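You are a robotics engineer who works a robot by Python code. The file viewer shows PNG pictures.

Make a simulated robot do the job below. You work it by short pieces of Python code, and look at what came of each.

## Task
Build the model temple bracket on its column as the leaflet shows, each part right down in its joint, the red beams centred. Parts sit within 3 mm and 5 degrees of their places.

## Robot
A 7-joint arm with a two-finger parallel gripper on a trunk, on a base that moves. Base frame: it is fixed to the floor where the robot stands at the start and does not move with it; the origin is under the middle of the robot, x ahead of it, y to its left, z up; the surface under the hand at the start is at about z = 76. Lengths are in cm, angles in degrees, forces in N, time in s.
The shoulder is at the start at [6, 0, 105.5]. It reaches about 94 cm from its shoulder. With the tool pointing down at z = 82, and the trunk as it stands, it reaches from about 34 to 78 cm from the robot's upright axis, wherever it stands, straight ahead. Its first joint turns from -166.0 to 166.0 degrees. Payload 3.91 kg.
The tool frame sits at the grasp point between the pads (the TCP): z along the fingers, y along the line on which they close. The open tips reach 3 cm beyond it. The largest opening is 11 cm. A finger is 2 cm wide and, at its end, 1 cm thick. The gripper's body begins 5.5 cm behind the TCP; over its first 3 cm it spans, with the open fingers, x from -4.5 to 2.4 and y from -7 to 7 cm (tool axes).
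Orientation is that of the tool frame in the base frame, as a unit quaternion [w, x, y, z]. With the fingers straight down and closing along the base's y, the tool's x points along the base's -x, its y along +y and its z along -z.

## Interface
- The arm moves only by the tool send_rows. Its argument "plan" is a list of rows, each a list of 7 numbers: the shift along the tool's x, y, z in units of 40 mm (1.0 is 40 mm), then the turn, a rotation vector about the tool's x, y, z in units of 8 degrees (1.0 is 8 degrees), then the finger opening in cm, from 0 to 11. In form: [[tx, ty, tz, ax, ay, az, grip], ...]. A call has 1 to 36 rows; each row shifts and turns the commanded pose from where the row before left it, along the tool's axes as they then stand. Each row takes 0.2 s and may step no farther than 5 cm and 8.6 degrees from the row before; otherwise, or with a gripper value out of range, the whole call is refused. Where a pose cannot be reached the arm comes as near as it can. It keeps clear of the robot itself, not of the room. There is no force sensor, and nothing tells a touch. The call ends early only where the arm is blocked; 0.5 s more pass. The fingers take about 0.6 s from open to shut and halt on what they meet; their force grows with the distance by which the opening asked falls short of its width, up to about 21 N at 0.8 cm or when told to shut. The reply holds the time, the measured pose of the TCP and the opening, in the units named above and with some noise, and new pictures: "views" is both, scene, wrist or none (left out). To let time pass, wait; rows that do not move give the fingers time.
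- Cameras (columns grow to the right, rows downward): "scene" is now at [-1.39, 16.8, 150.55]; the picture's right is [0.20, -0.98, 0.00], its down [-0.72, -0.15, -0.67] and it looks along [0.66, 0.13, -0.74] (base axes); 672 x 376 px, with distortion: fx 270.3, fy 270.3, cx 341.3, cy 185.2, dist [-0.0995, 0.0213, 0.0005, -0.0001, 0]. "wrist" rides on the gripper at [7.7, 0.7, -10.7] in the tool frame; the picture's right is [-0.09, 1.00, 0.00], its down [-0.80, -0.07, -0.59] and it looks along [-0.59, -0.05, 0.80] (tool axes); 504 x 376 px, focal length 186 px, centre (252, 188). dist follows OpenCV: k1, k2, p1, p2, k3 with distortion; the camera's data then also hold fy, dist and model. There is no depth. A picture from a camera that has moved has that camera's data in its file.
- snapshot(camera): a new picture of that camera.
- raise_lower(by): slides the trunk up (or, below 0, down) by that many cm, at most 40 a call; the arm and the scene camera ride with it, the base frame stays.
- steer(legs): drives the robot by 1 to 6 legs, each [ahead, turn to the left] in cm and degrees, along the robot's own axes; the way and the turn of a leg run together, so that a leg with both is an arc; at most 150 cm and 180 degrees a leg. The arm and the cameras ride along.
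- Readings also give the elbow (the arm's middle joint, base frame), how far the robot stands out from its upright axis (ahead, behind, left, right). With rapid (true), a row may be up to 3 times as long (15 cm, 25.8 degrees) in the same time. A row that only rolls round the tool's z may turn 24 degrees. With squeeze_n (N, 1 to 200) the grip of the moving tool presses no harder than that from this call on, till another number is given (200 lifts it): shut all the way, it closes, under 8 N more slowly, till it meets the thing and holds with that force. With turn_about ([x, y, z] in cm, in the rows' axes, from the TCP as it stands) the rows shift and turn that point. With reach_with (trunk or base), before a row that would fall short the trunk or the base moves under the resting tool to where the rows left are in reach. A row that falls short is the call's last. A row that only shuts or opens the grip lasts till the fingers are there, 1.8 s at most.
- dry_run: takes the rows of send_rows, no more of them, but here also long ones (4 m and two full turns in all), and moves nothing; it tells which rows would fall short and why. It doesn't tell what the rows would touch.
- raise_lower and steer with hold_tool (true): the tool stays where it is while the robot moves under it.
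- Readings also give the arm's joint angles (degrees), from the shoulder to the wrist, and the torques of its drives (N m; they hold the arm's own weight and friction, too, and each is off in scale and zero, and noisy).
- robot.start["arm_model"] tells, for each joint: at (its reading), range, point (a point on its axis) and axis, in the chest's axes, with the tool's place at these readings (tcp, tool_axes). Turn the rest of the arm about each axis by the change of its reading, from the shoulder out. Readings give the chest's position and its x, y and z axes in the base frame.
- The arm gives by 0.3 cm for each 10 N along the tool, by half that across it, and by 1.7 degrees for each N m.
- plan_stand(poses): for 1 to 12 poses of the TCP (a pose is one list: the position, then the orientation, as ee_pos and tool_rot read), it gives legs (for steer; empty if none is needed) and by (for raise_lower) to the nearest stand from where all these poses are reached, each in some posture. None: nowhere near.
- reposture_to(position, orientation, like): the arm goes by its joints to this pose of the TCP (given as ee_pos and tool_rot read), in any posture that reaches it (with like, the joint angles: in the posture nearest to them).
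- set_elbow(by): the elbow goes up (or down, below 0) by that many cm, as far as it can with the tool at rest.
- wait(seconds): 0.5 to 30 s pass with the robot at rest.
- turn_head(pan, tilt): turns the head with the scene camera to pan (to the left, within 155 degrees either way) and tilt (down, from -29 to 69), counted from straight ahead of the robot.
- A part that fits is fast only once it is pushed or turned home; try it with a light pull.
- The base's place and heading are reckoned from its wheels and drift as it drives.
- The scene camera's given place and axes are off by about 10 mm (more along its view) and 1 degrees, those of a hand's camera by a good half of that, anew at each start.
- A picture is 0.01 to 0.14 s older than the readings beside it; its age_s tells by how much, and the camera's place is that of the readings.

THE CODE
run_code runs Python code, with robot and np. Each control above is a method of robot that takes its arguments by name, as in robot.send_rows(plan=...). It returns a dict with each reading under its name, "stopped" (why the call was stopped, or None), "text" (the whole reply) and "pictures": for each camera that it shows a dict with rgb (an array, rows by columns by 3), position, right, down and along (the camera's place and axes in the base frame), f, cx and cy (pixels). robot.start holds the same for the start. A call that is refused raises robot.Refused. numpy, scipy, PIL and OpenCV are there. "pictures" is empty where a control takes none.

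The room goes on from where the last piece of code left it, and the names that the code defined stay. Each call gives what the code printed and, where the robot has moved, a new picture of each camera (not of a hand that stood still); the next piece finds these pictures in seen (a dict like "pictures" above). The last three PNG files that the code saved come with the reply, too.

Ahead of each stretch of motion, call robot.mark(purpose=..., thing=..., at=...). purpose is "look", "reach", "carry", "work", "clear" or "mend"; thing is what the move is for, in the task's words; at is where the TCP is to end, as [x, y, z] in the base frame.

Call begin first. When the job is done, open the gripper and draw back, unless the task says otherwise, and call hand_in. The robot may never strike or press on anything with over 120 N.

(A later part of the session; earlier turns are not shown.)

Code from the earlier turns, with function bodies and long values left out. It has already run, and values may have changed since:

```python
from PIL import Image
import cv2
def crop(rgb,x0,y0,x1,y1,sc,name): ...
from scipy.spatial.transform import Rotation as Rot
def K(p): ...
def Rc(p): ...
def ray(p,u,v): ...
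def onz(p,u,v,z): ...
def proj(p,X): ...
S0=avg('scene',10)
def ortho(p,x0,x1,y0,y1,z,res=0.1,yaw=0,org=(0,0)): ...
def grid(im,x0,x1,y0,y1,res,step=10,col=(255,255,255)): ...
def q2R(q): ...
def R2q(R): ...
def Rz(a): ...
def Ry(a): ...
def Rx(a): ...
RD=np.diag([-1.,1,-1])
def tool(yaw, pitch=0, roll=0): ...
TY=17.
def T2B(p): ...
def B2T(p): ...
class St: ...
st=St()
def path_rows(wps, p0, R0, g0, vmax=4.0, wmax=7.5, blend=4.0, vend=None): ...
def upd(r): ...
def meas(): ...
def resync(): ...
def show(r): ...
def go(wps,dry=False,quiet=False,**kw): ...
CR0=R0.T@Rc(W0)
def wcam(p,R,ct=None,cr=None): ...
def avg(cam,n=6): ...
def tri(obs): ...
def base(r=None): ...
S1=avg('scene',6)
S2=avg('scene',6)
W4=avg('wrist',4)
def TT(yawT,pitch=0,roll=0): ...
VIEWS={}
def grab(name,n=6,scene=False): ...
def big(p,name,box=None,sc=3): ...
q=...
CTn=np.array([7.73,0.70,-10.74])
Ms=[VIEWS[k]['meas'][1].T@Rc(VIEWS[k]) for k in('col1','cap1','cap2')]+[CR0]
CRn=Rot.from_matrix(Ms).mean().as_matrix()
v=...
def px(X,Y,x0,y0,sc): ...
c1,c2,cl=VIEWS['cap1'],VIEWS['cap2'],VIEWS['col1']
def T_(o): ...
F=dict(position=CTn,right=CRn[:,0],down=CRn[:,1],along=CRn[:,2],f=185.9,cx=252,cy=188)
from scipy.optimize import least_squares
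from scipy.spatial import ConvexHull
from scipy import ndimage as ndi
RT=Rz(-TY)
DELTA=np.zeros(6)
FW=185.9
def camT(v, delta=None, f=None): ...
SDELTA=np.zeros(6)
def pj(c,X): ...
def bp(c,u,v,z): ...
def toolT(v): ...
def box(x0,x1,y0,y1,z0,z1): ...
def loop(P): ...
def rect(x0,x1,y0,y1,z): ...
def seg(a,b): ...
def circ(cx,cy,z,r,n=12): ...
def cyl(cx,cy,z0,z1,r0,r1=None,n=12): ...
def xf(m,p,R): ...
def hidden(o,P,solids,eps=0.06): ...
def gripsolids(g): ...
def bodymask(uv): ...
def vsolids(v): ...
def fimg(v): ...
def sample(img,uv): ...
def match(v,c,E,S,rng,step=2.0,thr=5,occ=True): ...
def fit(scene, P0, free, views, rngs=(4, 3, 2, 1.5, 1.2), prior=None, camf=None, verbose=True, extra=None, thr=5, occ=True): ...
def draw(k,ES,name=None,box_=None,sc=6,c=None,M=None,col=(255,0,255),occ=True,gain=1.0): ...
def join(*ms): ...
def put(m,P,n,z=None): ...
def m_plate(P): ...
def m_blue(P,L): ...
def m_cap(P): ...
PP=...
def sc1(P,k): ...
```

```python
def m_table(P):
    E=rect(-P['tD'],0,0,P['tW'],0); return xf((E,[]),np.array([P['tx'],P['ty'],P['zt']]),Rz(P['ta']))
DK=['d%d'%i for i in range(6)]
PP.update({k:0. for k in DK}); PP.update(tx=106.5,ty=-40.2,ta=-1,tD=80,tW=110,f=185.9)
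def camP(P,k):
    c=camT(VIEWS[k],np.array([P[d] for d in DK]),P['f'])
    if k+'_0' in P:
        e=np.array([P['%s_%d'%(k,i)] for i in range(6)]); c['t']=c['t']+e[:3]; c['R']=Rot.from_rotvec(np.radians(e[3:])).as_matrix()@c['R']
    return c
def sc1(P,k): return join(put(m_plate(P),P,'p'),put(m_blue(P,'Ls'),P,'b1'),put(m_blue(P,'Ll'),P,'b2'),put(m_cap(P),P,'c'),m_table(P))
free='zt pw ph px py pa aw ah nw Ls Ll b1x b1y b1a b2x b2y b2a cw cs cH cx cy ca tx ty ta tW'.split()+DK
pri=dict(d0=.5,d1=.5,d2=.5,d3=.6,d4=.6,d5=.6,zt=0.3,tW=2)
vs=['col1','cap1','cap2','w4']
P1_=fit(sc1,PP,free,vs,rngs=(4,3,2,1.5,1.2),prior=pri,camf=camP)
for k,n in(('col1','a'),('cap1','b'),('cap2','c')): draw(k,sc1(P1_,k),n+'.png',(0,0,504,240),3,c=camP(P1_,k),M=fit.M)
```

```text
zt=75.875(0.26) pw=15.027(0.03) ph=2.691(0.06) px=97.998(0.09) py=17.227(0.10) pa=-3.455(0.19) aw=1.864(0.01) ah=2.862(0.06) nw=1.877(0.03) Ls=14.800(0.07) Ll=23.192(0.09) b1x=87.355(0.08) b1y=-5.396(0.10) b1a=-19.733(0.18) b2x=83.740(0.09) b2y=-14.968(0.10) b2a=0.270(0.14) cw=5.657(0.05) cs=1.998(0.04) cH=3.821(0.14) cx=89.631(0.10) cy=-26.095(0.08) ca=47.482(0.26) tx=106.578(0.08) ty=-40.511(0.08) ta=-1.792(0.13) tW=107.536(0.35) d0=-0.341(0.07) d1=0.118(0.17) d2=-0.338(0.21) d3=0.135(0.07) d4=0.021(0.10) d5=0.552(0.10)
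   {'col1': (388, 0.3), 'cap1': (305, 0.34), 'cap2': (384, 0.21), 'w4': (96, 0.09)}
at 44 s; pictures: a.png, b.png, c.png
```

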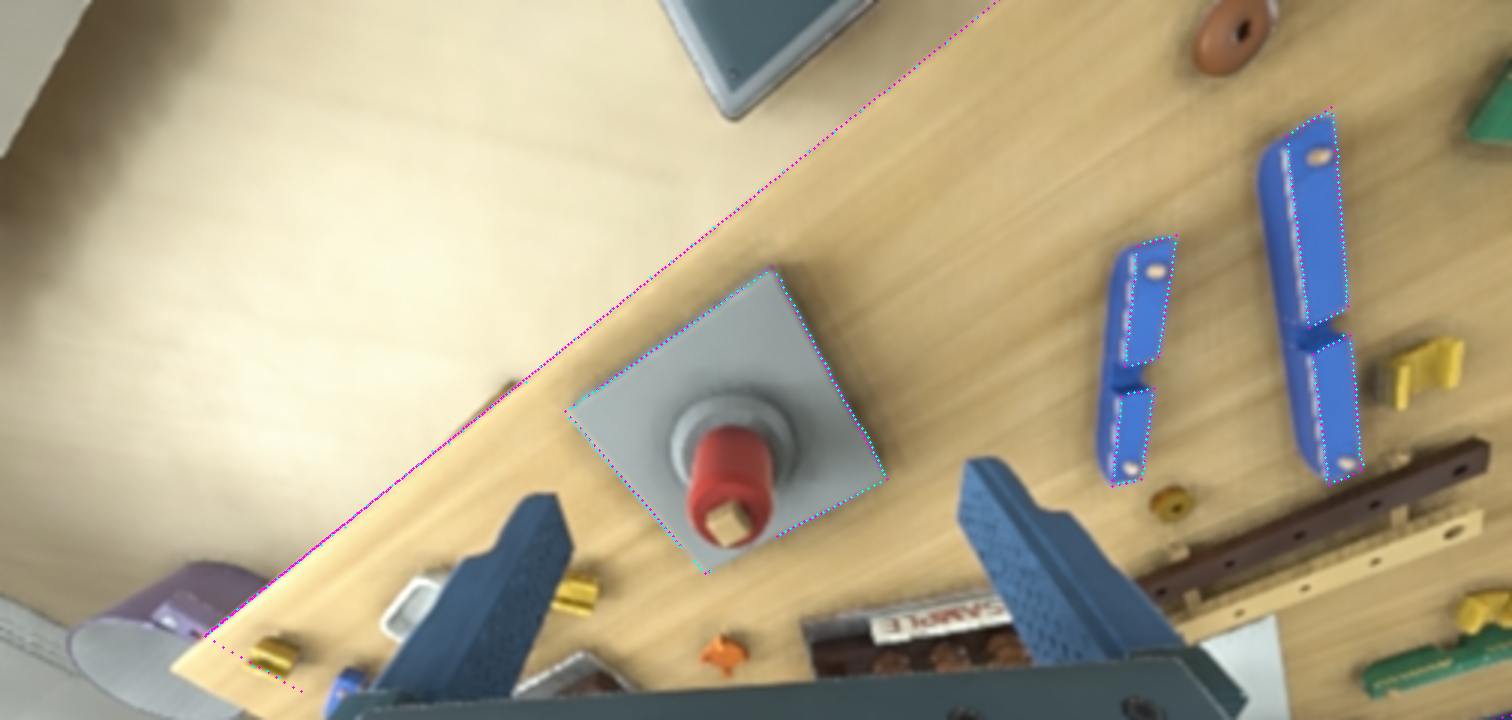

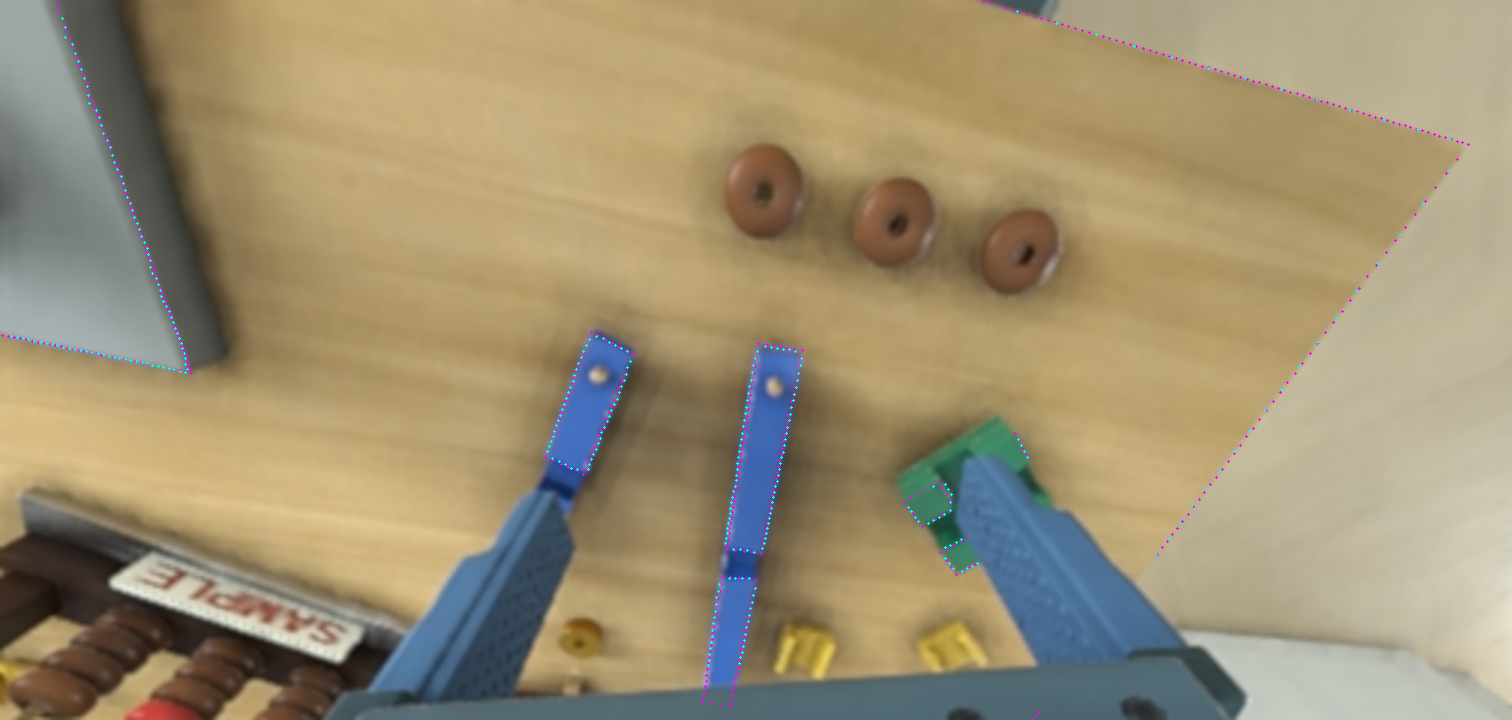

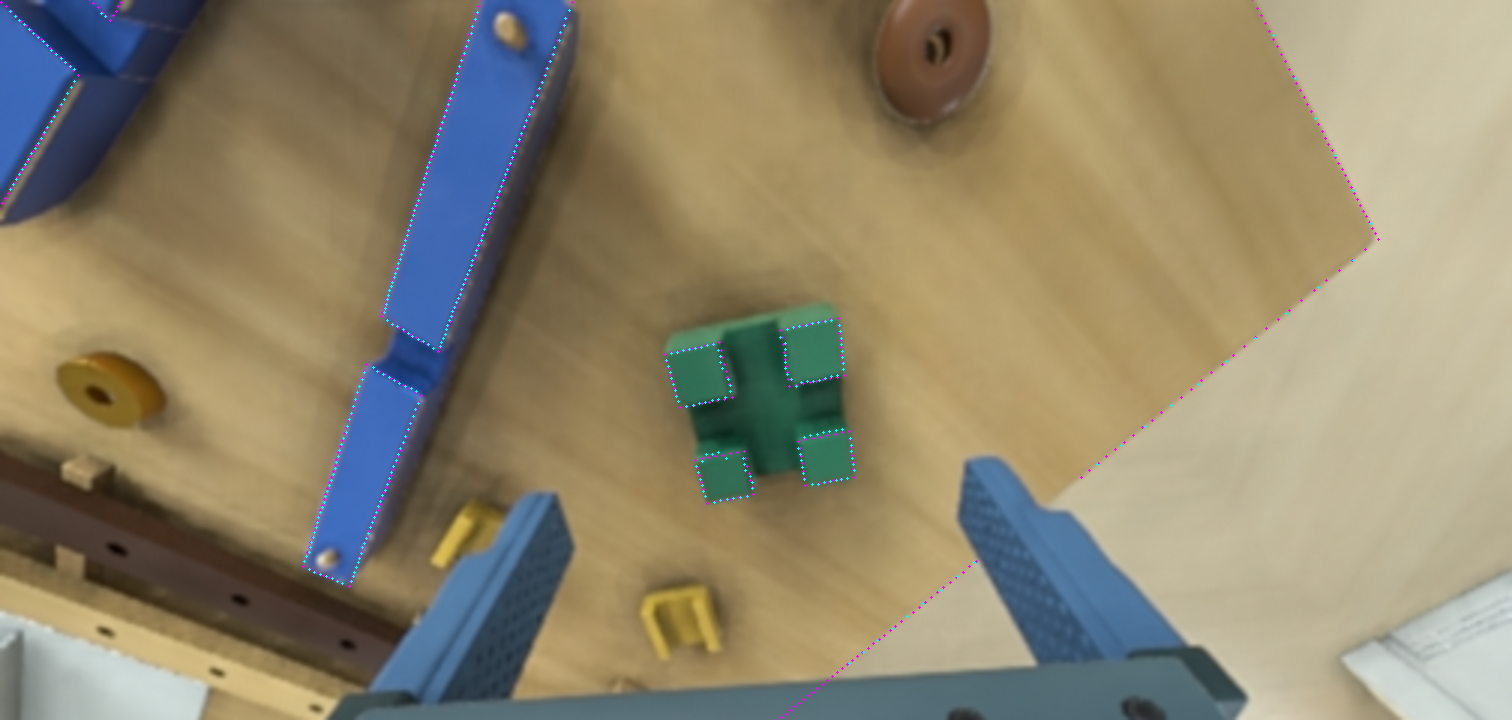

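```python
def m_fing(P,k):
    v=VIEWS[k]; g=v['grip']/2+P['fg']; E=[]
    for s in(1,-1):
        E+=seg([-P['fw'],s*g,-2.5],[-P['fw'],s*g,P['fz']-.2])+seg([-P['fw']+.2,s*g,P['fz']],[P['fw']-.2,s*g,P['fz']])+seg([P['fw'],s*g,-2.5],[P['fw'],s*g,P['fz']-.2])+seg([P['fw'],s*(g+.1),P['fz']],[P['fw'],s*(g+.6),P['fz']])
    p,R=toolT(v); return xf((E,[]),p,R)
P1_.update(fg=0,fw=1,fz=3)
a=draw('cap2',m_fing(P1_,'cap2'),None,(130,145,220,240),8,c=camP(P1_,'cap2'),occ=False)
b=draw('cap2',m_fing(P1_,'cap2'),None,(305,140,395,235),8,c=camP(P1_,'cap2'),occ=False)
Image.fromarray(np.hstack([a,b])).save('a.png')
a=draw('col1',m_fing(P1_,'col1'),None,(130,145,220,240),8,c=camP(P1_,'col1'),occ=False)
b=draw('col1',m_fing(P1_,'col1'),None,(305,140,395,235),8,c=camP(P1_,'col1'),occ=False)
Image.fromarray(np.hstack([a,b])).save('b.png')
big(VIEWS['col1'],'c.png',(215,120,275,195),14)
```

```text
at 44 s; pictures: a.png, b.png, c.png
```

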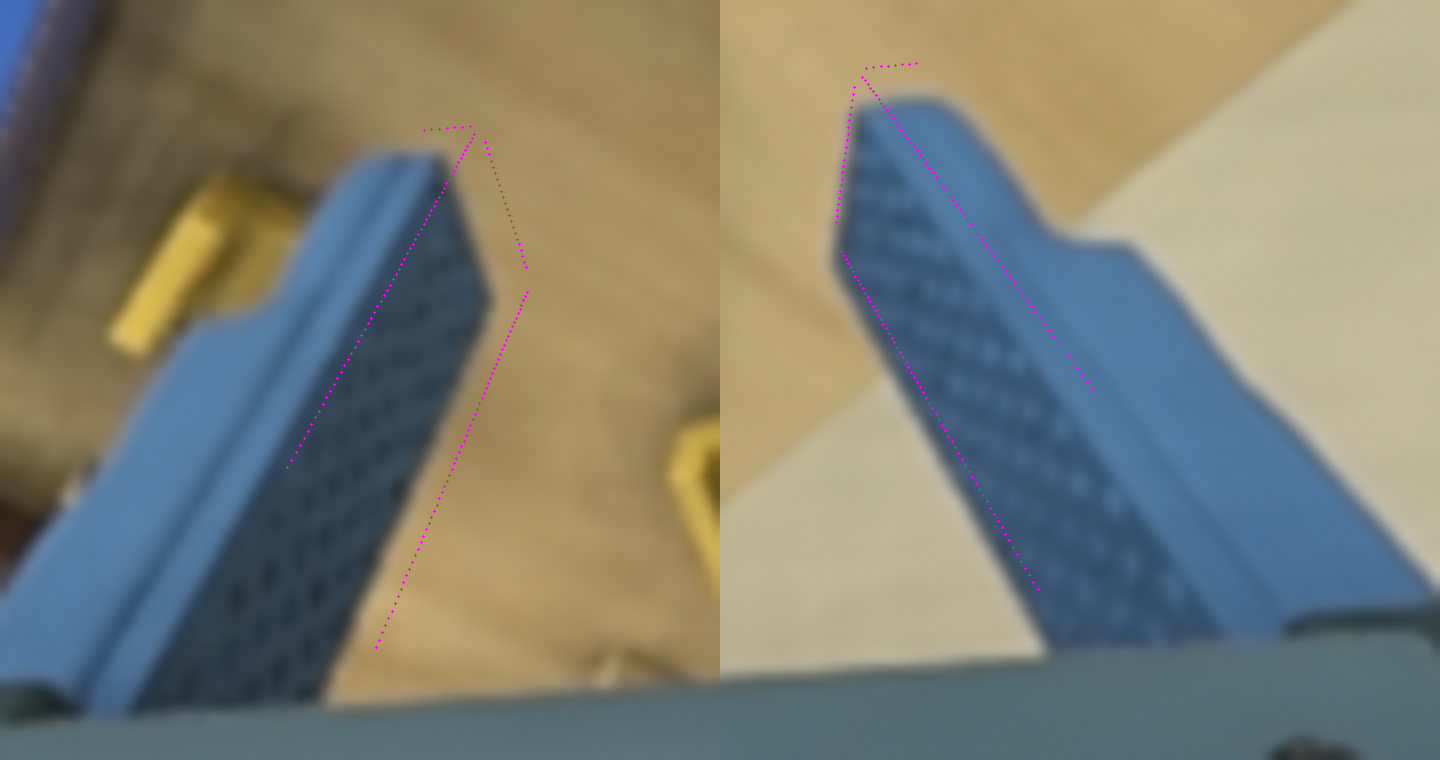

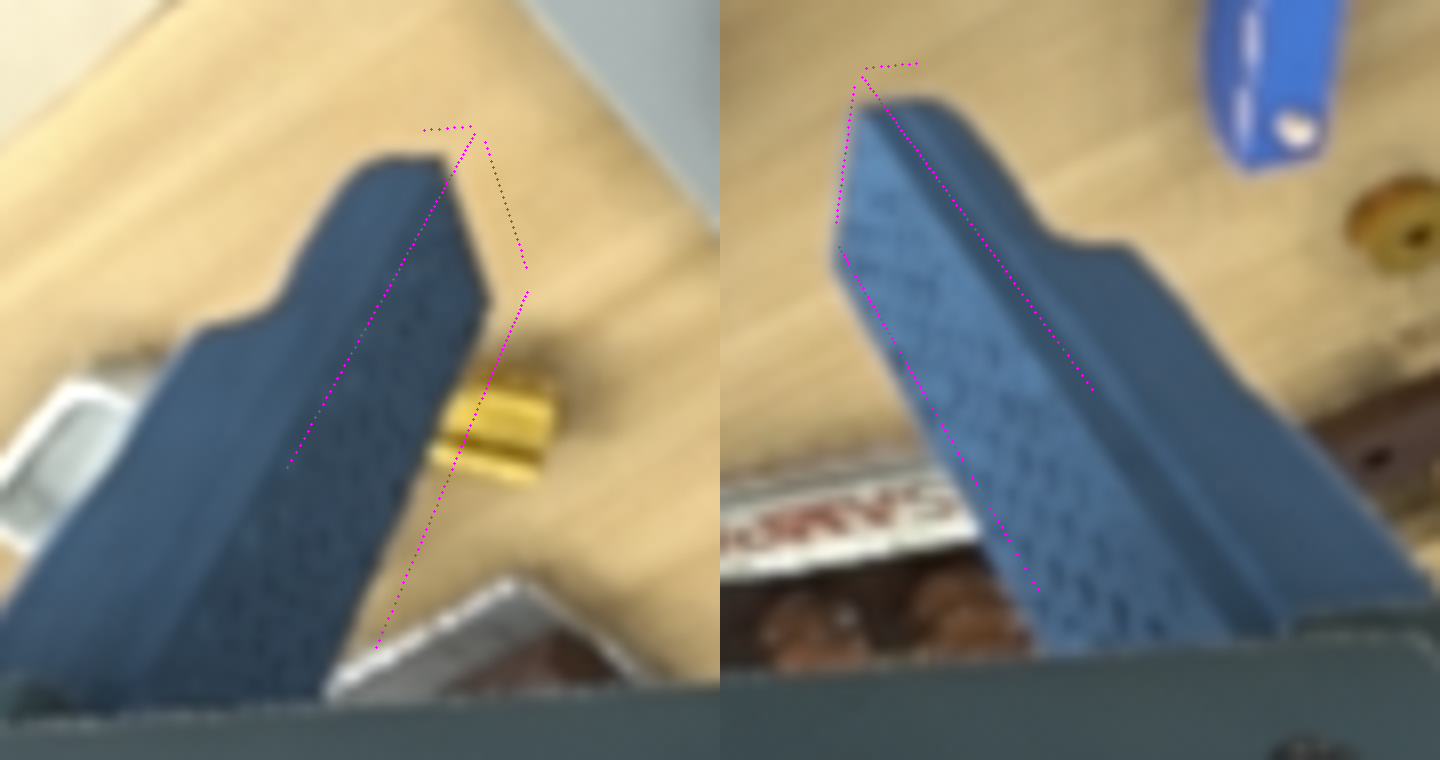

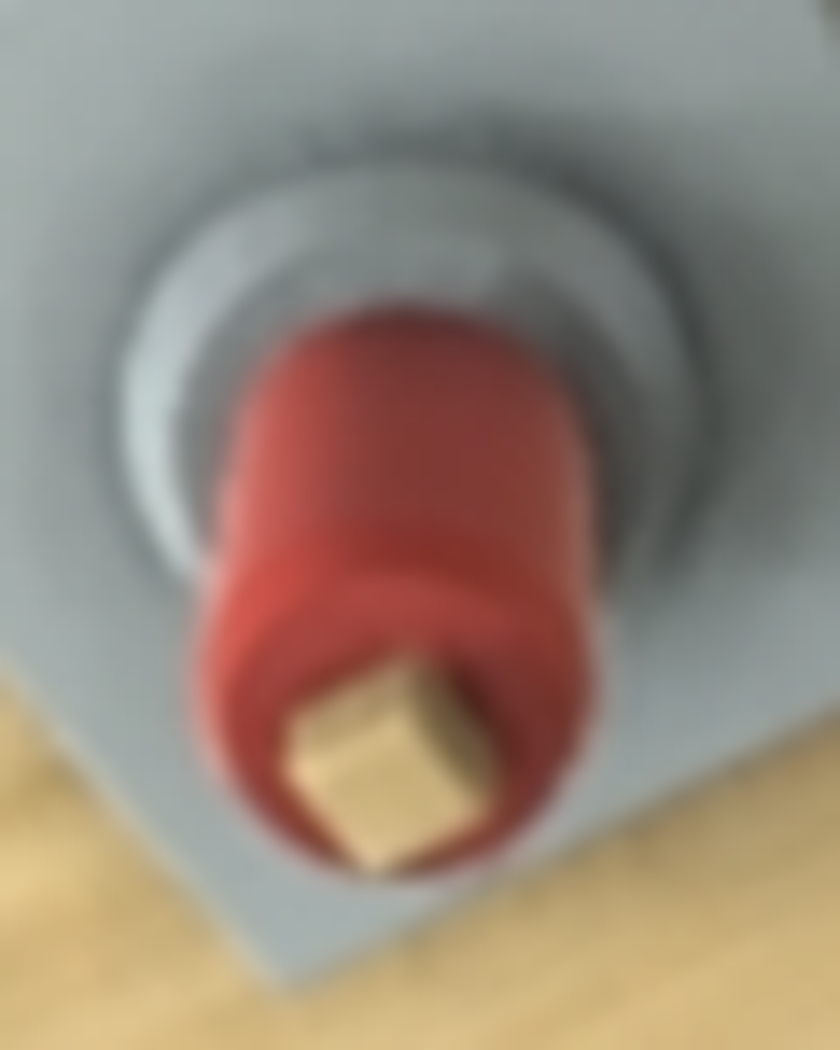

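```python
def m_fing(P,k):
    v=VIEWS[k]; g=v['grip']/2+P['fg']; E=[]
    for s in(1,-1):
        E+=seg([-P['fw2'],s*g,-2.5],[-P['fw'],s*g,P['fz']-.1])+seg([-P['fw']+.15,s*g,P['fz']],[P['fw']-.15,s*g,P['fz']])+seg([P['fw2'],s*g,-2.5],[P['fw'],s*g,P['fz']-.1])+seg([P['fw'],s*(g+.05),P['fz']],[P['fw'],s*(g+.45),P['fz']])
    p,R=toolT(v); return xf((E,[]),p,R)
for k in('cap2','col1','cap1'):
    VIEWS['f'+k]=dict(VIEWS[k])
def sc2(P,k): return m_fing(P,k) if k[0]=='f' else sc1(P,k)
Pf=dict(P1_,fw=.9,fw2=1,d0=-0.1)
Pf=fit(sc2,Pf,DK+['fw','fw2'],['fcap2','fcol1','fcap1'],rngs=(3,2,1.5,1),prior={**{d:(0,.5) for d in DK}},camf=camP,occ=False)
a=draw('cap2',m_fing(Pf,'cap2'),None,(130,145,220,240),8,c=camP(Pf,'cap2'),occ=False,M={'cap2':fit.M['fcap2']})
b=draw('cap2',m_fing(Pf,'cap2'),None,(305,140,395,235),8,c=camP(Pf,'cap2'),occ=False,M={'cap2':fit.M['fcap2']})
Image.fromarray(np.hstack([a,b])).save('a.png')
P2_=dict(P1_,tW=110); pri2={**{d:(0,.5) for d in DK},'zt':(76,.3),'fz':(3,.1),'fg':(0,.03)}
ek=[]
for k in vs:
    for i in range(6): P2_['%s_%d'%(k,i)]=0.; ek.append('%s_%d'%(k,i)); pri2['%s_%d'%(k,i)]=(0,0.05 if i<3 else 0.07)
_m=match
def match(v,c,E,S,rng,step=2.0,thr=5,occ=True): return _m(v,c,E,S,rng,step,thr,occ and len(S)>0)
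P2_=fit(sc1,P2_,[f for f in free if f!='tW']+ek,vs,rngs=(2,1.5,1.2),prior=pri2,camf=camP)
P2_.update({k:Pf[k] for k in DK+['fw','fw2']})
P2_=fit(sc2,P2_,[f for f in free if f!='tW']+ek+['fw','fw2','fz','fg'],vs+['fcap2','fcol1'],rngs=(3,2,1.5,1.2),prior=pri2,camf=camP)
```

```text
d0=-0.283(0.05) d1=-0.325(0.05) d2=0.172(0.02) d3=-0.241(0.19) d4=0.612(0.18) d5=0.196(0.10) fw=0.943(0.01) fw2=0.944(0.01)
   {'fcap2': (114, 0.11), 'fcol1': (108, 0.18), 'fcap1': (93, 0.15)}
zt=75.877(0.26) pw=15.046(0.09) ph=2.690(0.07) px=97.846(0.24) py=17.159(0.27) pa=-3.288(0.36) aw=1.867(0.02) ah=2.818(0.08) nw=1.874(0.03) Ls=14.800(0.12) Ll=23.206(0.18) b1x=87.264(0.25) b1y=-5.517(0.25) b1a=-19.531(0.38) b2x=83.673(0.28) b2y=-15.117(0.26) b2a=0.466(0.34) cw=5.657(0.07) cs=1.996(0.04) cH=3.816(0.16) cx=89.629(0.26) cy=-26.232(0.23) ca=47.694(0.41) tx=106.635(0.21) ty=-40.593(0.22) ta=-1.606(0.34) d0=-0.276(0.20) d1=0.174(0.26) d2=-0.297(0.22) d3=0.134(0.10) d4=0.167(0.21) d5=0.419(0.28) col1_0=0.004(0.04) col1_1=0.002(0.04) col1_2=-0.018(0.05) col1_3=-0.016(0.06) col1_4=0.020(0.06) col1_5=-0.045(0.05) cap1_0=0.007(0.04) cap1_1=0.020(0.04) cap1_2=0.025(0.04) cap1_3=0.009(0.06) cap1_4=-0.003(0.06) cap1_5=0.042(0.05) cap2_0=-0.004(0.05) cap2_1=-0.020(0.05) cap2_2=-0.009(0.04) cap2_3=0.018(0.06) cap2_4=0.016(0.06) cap2_5=0.001(0.06) w4_0=-0.007(0.05) w4_1=-0.002(0.05) w4_2=0.006(0.05) w4_3=-0.006(0.06) w4_4=0.016(0.06) w4_5=-0.003(0.06)
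   {'col1': (385, 0.28), 'cap1': (302, 0.34), 'cap2': (383, 0.21), 'w4': (95, 0.09)}
zt=75.455(0.14) pw=15.006(0.04) ph=2.692(0.06) px=97.792(0.08) py=16.932(0.06) pa=-2.985(0.15) aw=1.839(0.01) ah=2.927(0.07) nw=1.855(0.03) Ls=14.668(0.09) Ll=22.961(0.10) b1x=87.418(0.08) b1y=-5.695(0.04) b1a=-19.259(0.21) b2x=83.872(0.09) b2y=-15.296(0.05) b2a=0.813(0.11) cw=5.612(0.05) cs=1.995(0.04) cH=3.895(0.14) cx=89.809(0.08) cy=-26.264(0.07) ca=47.962(0.25) tx=106.830(0.07) ty=-40.563(0.10) ta=-1.315(0.09) d0=-0.246(0.03) d1=-0.221(0.06) d2=0.078(0.10) d3=0.033(0.09) d4=0.467(0.09) d5=0.232(0.06) col1_0=-0.004(0.04) col1_1=-0.012(0.04) col1_2=-0.029(0.04) col1_3=-0.027(0.06) col1_4=0.001(0.06) col1_5=-0.049(0.05) cap1_0=0.006(0.04) cap1_1=0.034(0.04) cap1_2=0.030(0.04) cap1_3=0.037(0.06) cap1_4=0.002(0.06) cap1_5=0.035(0.05) cap2_0=0.001(0.04) cap2_1=-0.024(0.04) cap2_2=0.011(0.04) cap2_3=-0.012(0.06) cap2_4=0.005(0.06) cap2_5=0.021(0.06) w4_0=-0.003(0.05) w4_1=0.002(0.05) w4_2=0.003(0.05) w4_3=-0.008(0.06) w4_4=0.008(0.06) w4_5=-0.018(0.06) fw=0.941(0.01) fw2=0.943(0.01) fz=2.932(0.09) fg=0.015(0.03)
   {'col1': (382, 0.28), 'cap1': (302, 0.21), 'cap2': (380, 0.19), 'w4': (96, 0.1), 'fcap2': (111, 0.11), 'fcol1': (105, 0.18)}
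at 44 s; pictures: a.png
```

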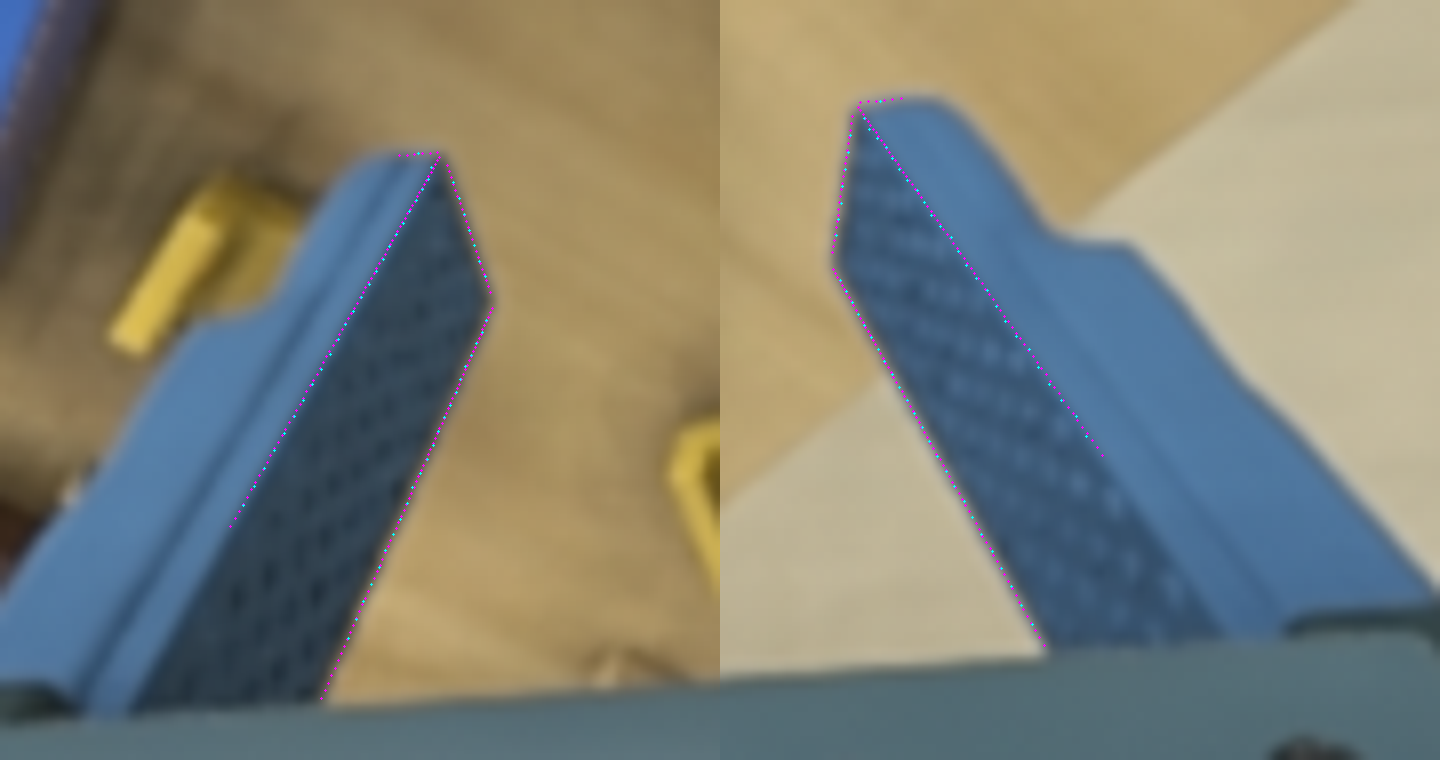

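```python
G=dict(P2_); DELTA=np.array([G[d] for d in DK])
for k in ek: G.pop(k)
def m_cap(P):
    a=P['cw']/2;s=P['cs']/2;h=P['cH'];f=P['cf'];E=[];S=[box(-a,a,-a,a,P['cb'],f)]
    for i in(1,-1):
        for j in(1,-1):
            E+=rect(i*s,i*a,j*s,j*a,h); S.append(box(i*s,i*a,j*s,j*a,f,h))
            E+=seg([i*a,j*a,P['cb']],[i*a,j*a,h])
        E+=seg([i*a,-s,f],[i*a,s,f])+seg([-s,i*a,f],[s,i*a,f])
    E+=rect(-a,a,-a,a,P['cb'])
    return E,S
def m_col(P):
    h=P['pw']/2; t=P['tw']/2; t2=P['tw2']/2; z=P['ch']; zt=z+P['th']
    E=rect(-h,h,-h,h,P['ph'])+rect(-t2,t2,-t2,t2,zt)+rect(-t,t,-t,t,z)+circ(0,0,z,P['cr1'],16)+circ(0,0,z-P['cc'],P['cr'],16)
    S=[box(-h,h,-h,h,0,P['ph']),cyl(0,0,P['ph'],P['ph']+.8,4.0,3.3),cyl(0,0,0,z-P['cc'],P['cr']*.98,n=16),cyl(0,0,z-P['cc'],z,P['cr']*.98,P['cr1']*.98,16),np.vstack([box(-t,t,-t,t,z,z)[::2],box(-t2,t2,-t2,t2,zt,zt)[::2]])]
    return E,S
G.update(cf=2.4,cb=1.6,tw=1.6,tw2=1.4,th=1.0,ch=11.6,cr=2.2,cr1=1.8,cc=.6)
G=fit(lambda P,k:put(m_cap(P),P,'c'),G,'cw cs cH cf cb cx cy ca'.split(),['cap1','cap2'],rngs=(2,1.5,1,1))
a=draw('cap2',put(m_cap(G),G,'c'),None,(212,92,296,176),9); b=draw('cap1',put(m_cap(G),G,'c'),None,(285,120,369,204),9)
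Image.fromarray(np.hstack([a,b])).save('a.png')
c=camT(VIEWS['col1'])
for z in (86,87,88,89): print(z,bp(c,*px(385,795,215,120,14),z).round(2))
VIEWS['S2']=S2; VIEWS['S1']=S1; VIEWS['S0']=S0
c=camT(S2)
for z in (86,87,88,89): print(z,bp(c,*px(1083,543,0,0,2.5),z).round(2))
draw('col1',put(m_col(G),G,'p'),'b.png',(215,120,275,195),14);
```

```text
cw=5.524(0.03) cs=1.990(0.03) cH=4.181(0.08) cf=2.813(0.09) cb=1.650(0.07) cx=89.901(0.02) cy=-26.158(0.02) ca=47.801(0.20)
   {'cap1': (62, 0.27), 'cap2': (165, 0.16)}
86 [96.75 17.83 86.  ]
87 [97.25 17.41 87.  ]
88 [97.75 17.   88.  ]
89 [98.25 16.58 89.  ]
86 [95.92 16.39 86.  ]
87 [96.18 15.81 87.  ]
88 [96.44 15.22 88.  ]
89 [96.7  14.63 89.  ]
at 44 s; pictures: a.png, b.png
```

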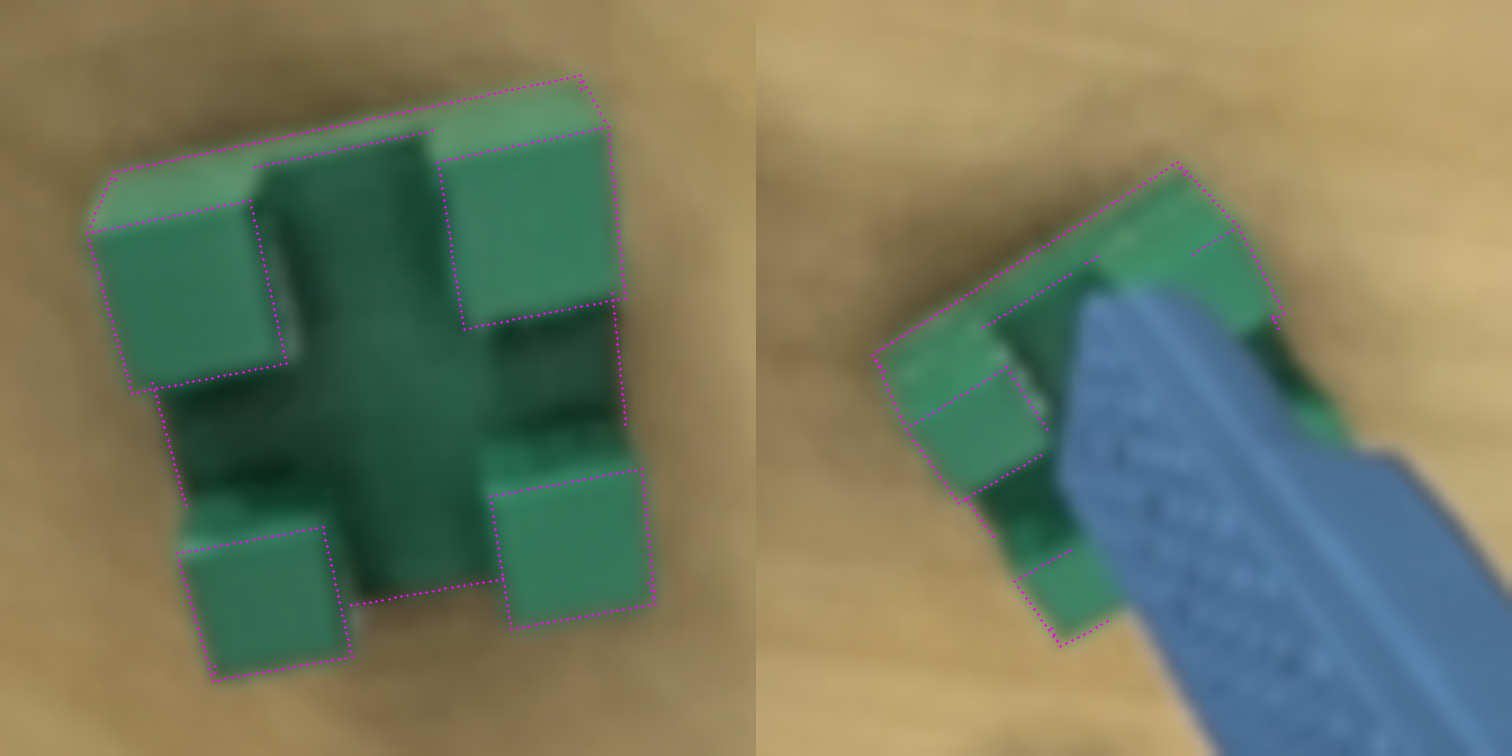

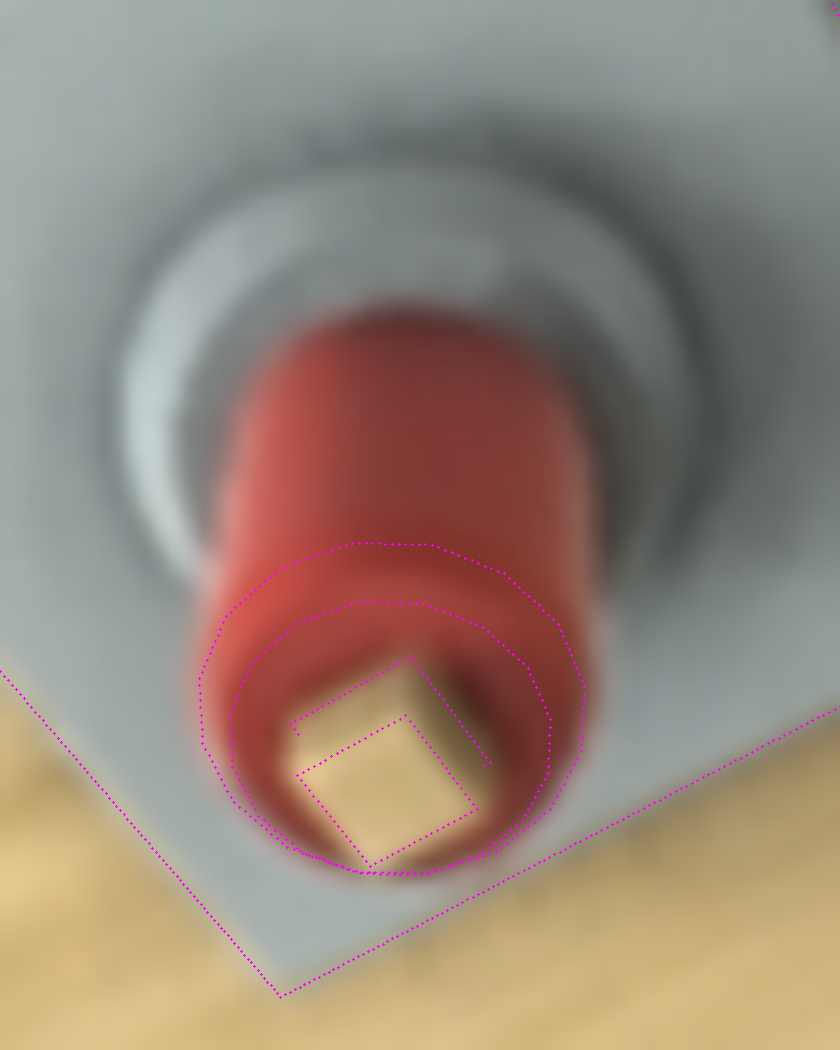

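```python
G.update(th=1.2,ch=11.4,tw=1.7,tw2=1.6,cr=2.3,cr1=1.9)
G=fit(lambda P,k:put(m_col(P),P,'p'),G,'tw tw2 th ch cr cr1 cc px py pa'.split(),['col1','cap1'],rngs=(1.5,1,1))
draw('col1',put(m_col(G),G,'p'),'b.png',(215,120,275,195),12)
def now():
    v=robot.snapshot(camera='wrist')['pictures']['wrist']; return toolT(v)
def sync():
    p,R=now(); st.p=T2B(p); st.R=RT.T@R; return p,R
def yawof(R): return np.degrees(np.arctan2(-R[1,0],-R[0,0]))
def RTool(yaw,pitch=0,roll=0): return tool(yaw,pitch,roll)
def goT(wps,**kw):
    w=[(None if p is None else T2B(p),None if y is None else (TT(y) if np.isscalar(y) else RT.T@y),g) for p,y,g in wps]
    q=kw.pop('quiet',False)
    r=go(w,quiet=True,**kw)
    if r is not None and not q: rep()
    return r
def rep():
    p,R=now(); r=st.r
    print('t',r['time_s'],'T',p.round(2),'yaw %.2f'%yawof(R),'tilt',np.degrees(R[:2,2]).round(2),'err',(p-B2T(st.p)).round(2),'grip',r['grip_width'],'J',r['joint angles'],'tq',r['joint torques'])
def grip(g,**kw):
    r=robot.send_rows(plan=[[0,0,0,0,0,0,g]],**kw); upd(r); st.g=g; rep(); return r
sync()
robot.mark(purpose='reach',thing='green cap block',at=list(T2B([G['cx'],G['cy'],79.5])))
goT([([G['cx'],G['cy'],83],G['ca']+180,8),([G['cx'],G['cy'],79.5],None,7.5)],vmax=2.5,blend=1.5)
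v=grab('cap3')
G=fit(lambda P,k:put(m_cap(P),P,'c'),G,'cw cs cH cf cb cx cy ca'.split(),['cap1','cap2','cap3'],rngs=(2,1.5,1,1))
draw('cap3',put(m_cap(G),G,'c'),'a.png');
```

```text
tw=1.551(0.13) tw2=1.603(0.08) th=1.239(0.13) ch=11.404(0.10) cr=2.300(0.04) cr1=1.991(0.04) cc=1.090(0.21) px=97.789(0.01) py=16.898(0.01) pa=-2.678(0.13)
   {'col1': (186, 0.3), 'cap1': (85, 0.32)}
t 46.5 T [ 90.01 -25.89  79.41] yaw -131.78 tilt [-0.02 -0.18] err [ 0.11  0.27 -0.09] grip 7.53 J [-82.3, 50.2, 34.5, 111.9, -50.4, 34.2, 11.6] tq [-0.69, -18.6, 3.27, -4.15, -0.22, 0.09, -0.12]
cw=5.483(0.02) cs=2.055(0.02) cH=4.262(0.03) cf=2.861(0.04) cb=1.774(0.04) cx=89.897(0.01) cy=-26.124(0.01) ca=48.023(0.13)
   {'cap1': (55, 0.44), 'cap2': (160, 0.27), 'cap3': (221, 0.3)}
at 46 s; pictures: scene, wrist, b.png, a.png
```

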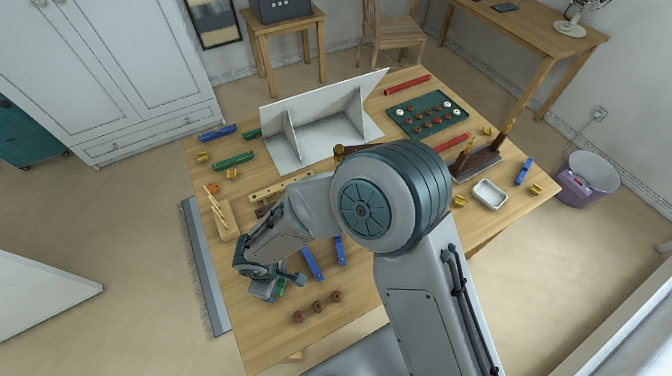

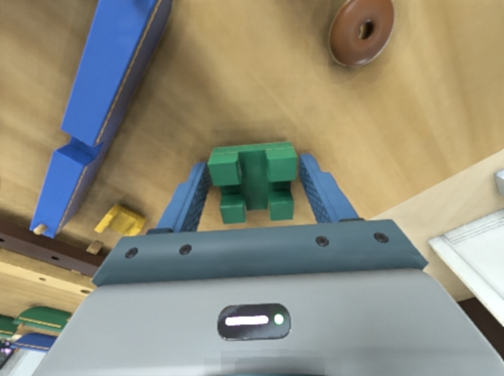

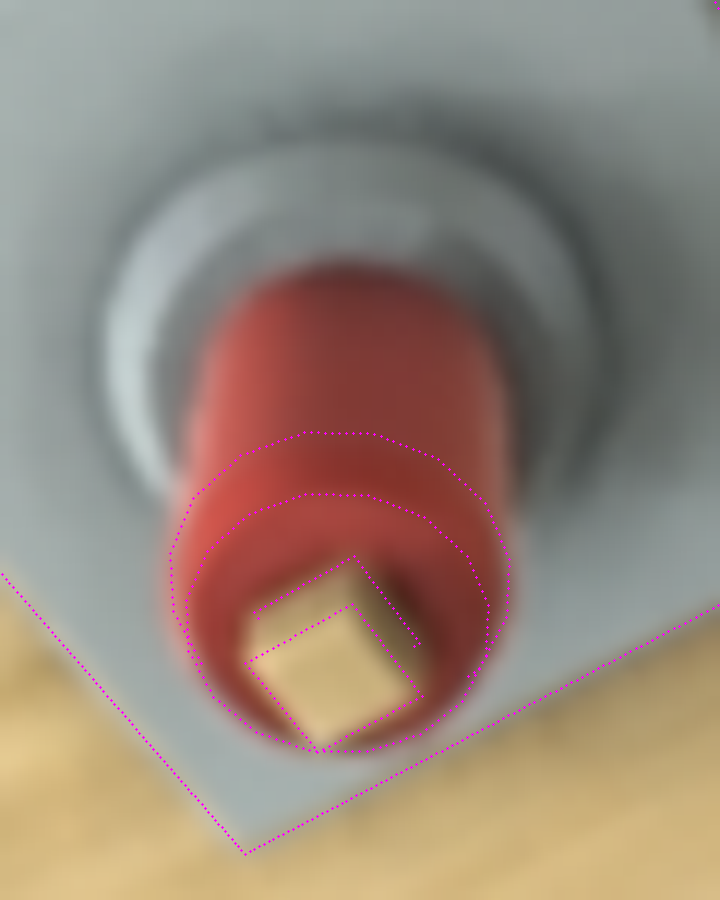

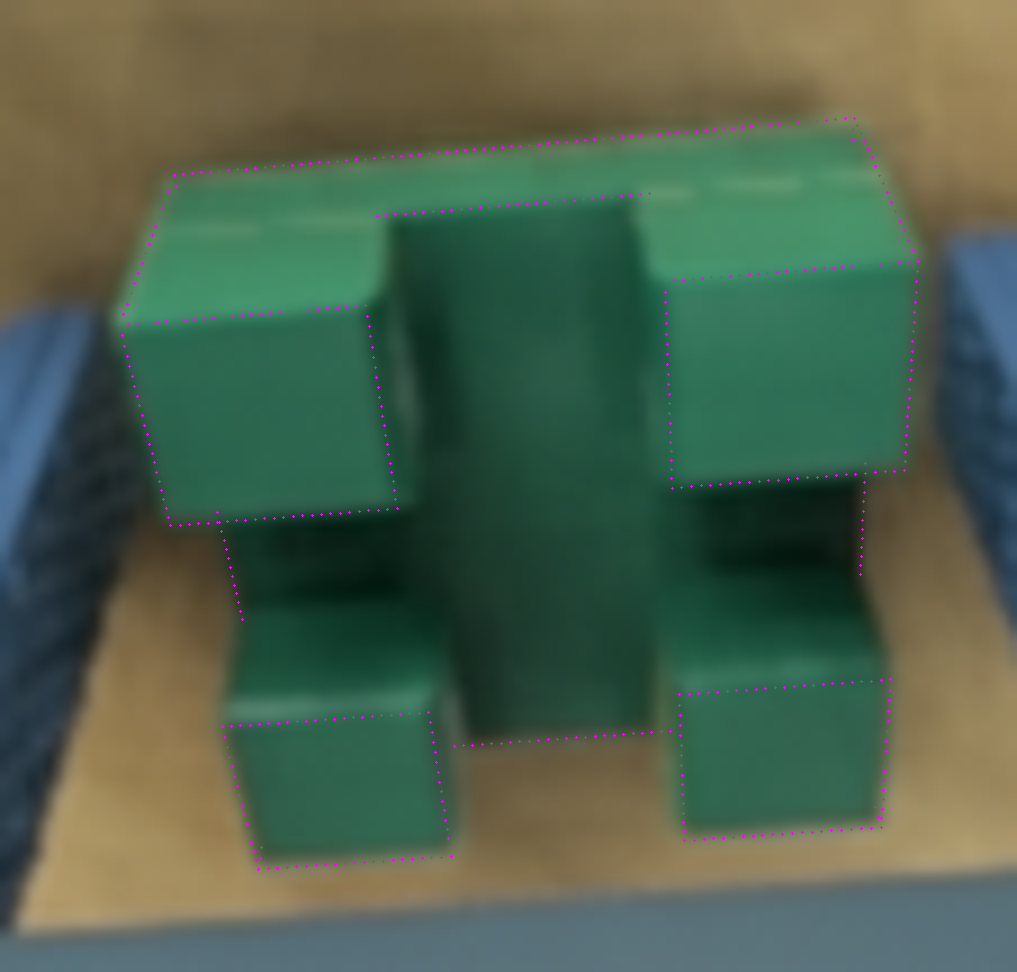

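```python
grip(0)
v=grab('cap4')
def inhand(model,k,P,init,free=('hx','hy','hz','ha','hp','hr'),prior=None,rngs=(3,2,1.2,1),extra_free=(),verbose=True):
    # part pose in the 'hand' frame: tool frame turned so that z is up, x = -tool x
    Q=dict(P); Q.update(init)
    def scn(Q,kk):
        p,R=toolT(VIEWS[kk]); return xf(model(Q),*held(Q,p,R))
    Q=fit(scn,Q,list(free)+list(extra_free),[k] if isinstance(k,str) else k,rngs=rngs,prior=prior or dict(hx=.5,hy=.2,hz=.2,ha=2,hp=2,hr=1),verbose=verbose)
    return Q,scn
def held(Q,p,R):
    H=R@RD
    return p+H@np.array([Q['hx'],Q['hy'],Q['hz']]),H@Rz(Q['ha'])@Ry(Q['hp'])@Rx(Q['hr'])
def hinit(pos,yaw,k):
    p,R=toolT(VIEWS[k]); H=R@RD; d=H.T@(np.array(pos)-p)
    return dict(hx=d[0],hy=0.,hz=d[2],ha=yaw,hp=0.,hr=0.)
Hq,scn=inhand(m_cap,'cap4',G,hinit([G['cx'],G['cy'],G['zt']],0,'cap4'))
draw('cap4',scn(Hq,'cap4'),'a.png')
def tool_for(Hq,pos,yaw):
    # tool pose (T frame) that puts the held part level at pos, yaw
    Rp=Rz(Hq['ha'])@Ry(Hq['hp'])@Rx(Hq['hr']); H=Rz(yaw)@Rp.T
    return np.array(pos)-H@np.array([Hq['hx'],Hq['hy'],Hq['hz']]),H@RD
tp,tR=tool_for(Hq,[G['px'],G['py'],G['zt']+G['ch']+G['th']+1.5],G['pa']+180)
print(tp)
robot.mark(purpose='carry',thing='green cap block',at=list(T2B(tp-[0,0,2.7])))
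p,R=now()
goT([(p+[0,0,10],None,None),([96,5,tp[2]+3],195,None),(tp,tR,None)],blend=5)
v=grab('cap5',scene=True)
Hq2,scn=inhand(m_cap,'cap5',G,{k:Hq[k] for k in('hx','hy','hz','ha','hp','hr')})
def sc3(P,k):
    a=put(m_col(P),P,'p'); return a[0],a[1]+scn(Hq2,k)[1]
G2=fit(sc3,G,'px py pa'.split(),['cap5'],rngs=(2,1.5,1))
draw('cap5',join(put(m_col(G),G,'p'),scn(Hq2,'cap5')),'b.png',(130,20,380,235),5);
```

```text
t 47.5 T [ 89.99 -25.99  79.36] yaw -131.83 tilt [ 0.03 -0.18] err [ 0.09  0.17 -0.14] grip 5.57 J [-82.3, 50.3, 34.5, 111.7, -50.3, 34.3, 11.5] tq [-1.24, -19.33, 3.11, -3.9, -0.2, -0.01, -0.02]
hx=0.218(0.02) hy=-0.005(0.03) hz=-3.929(0.02) ha=0.010(0.21) hp=0.666(0.20) hr=-0.014(0.40)
   {'cap4': (197, 0.21)}
[98.05196776 16.88118666 93.52451223]
t 51.5 T [98.22 16.83 93.19] yaw 177.60 tilt [-0.8  -0.33] err [ 0.17 -0.05 -0.33] grip 5.57 J [-24.3, 31.0, 36.4, 113.1, -25.2, 43.4, -13.5] tq [-0.67, -16.67, 2.46, -6.56, -0.11, -0.01, -0.06]
hx=0.202(0.02) hy=0.008(0.03) hz=-3.903(0.02) ha=-0.023(0.22) hp=0.635(0.22) hr=-0.077(0.39)
   {'cap5': (210, 0.26)}
px=97.767(0.01) py=16.949(0.01) pa=-2.978(0.10)
   {'cap5': (188, 0.23)}
at 52 s; pictures: scene, wrist, a.png, b.png
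```

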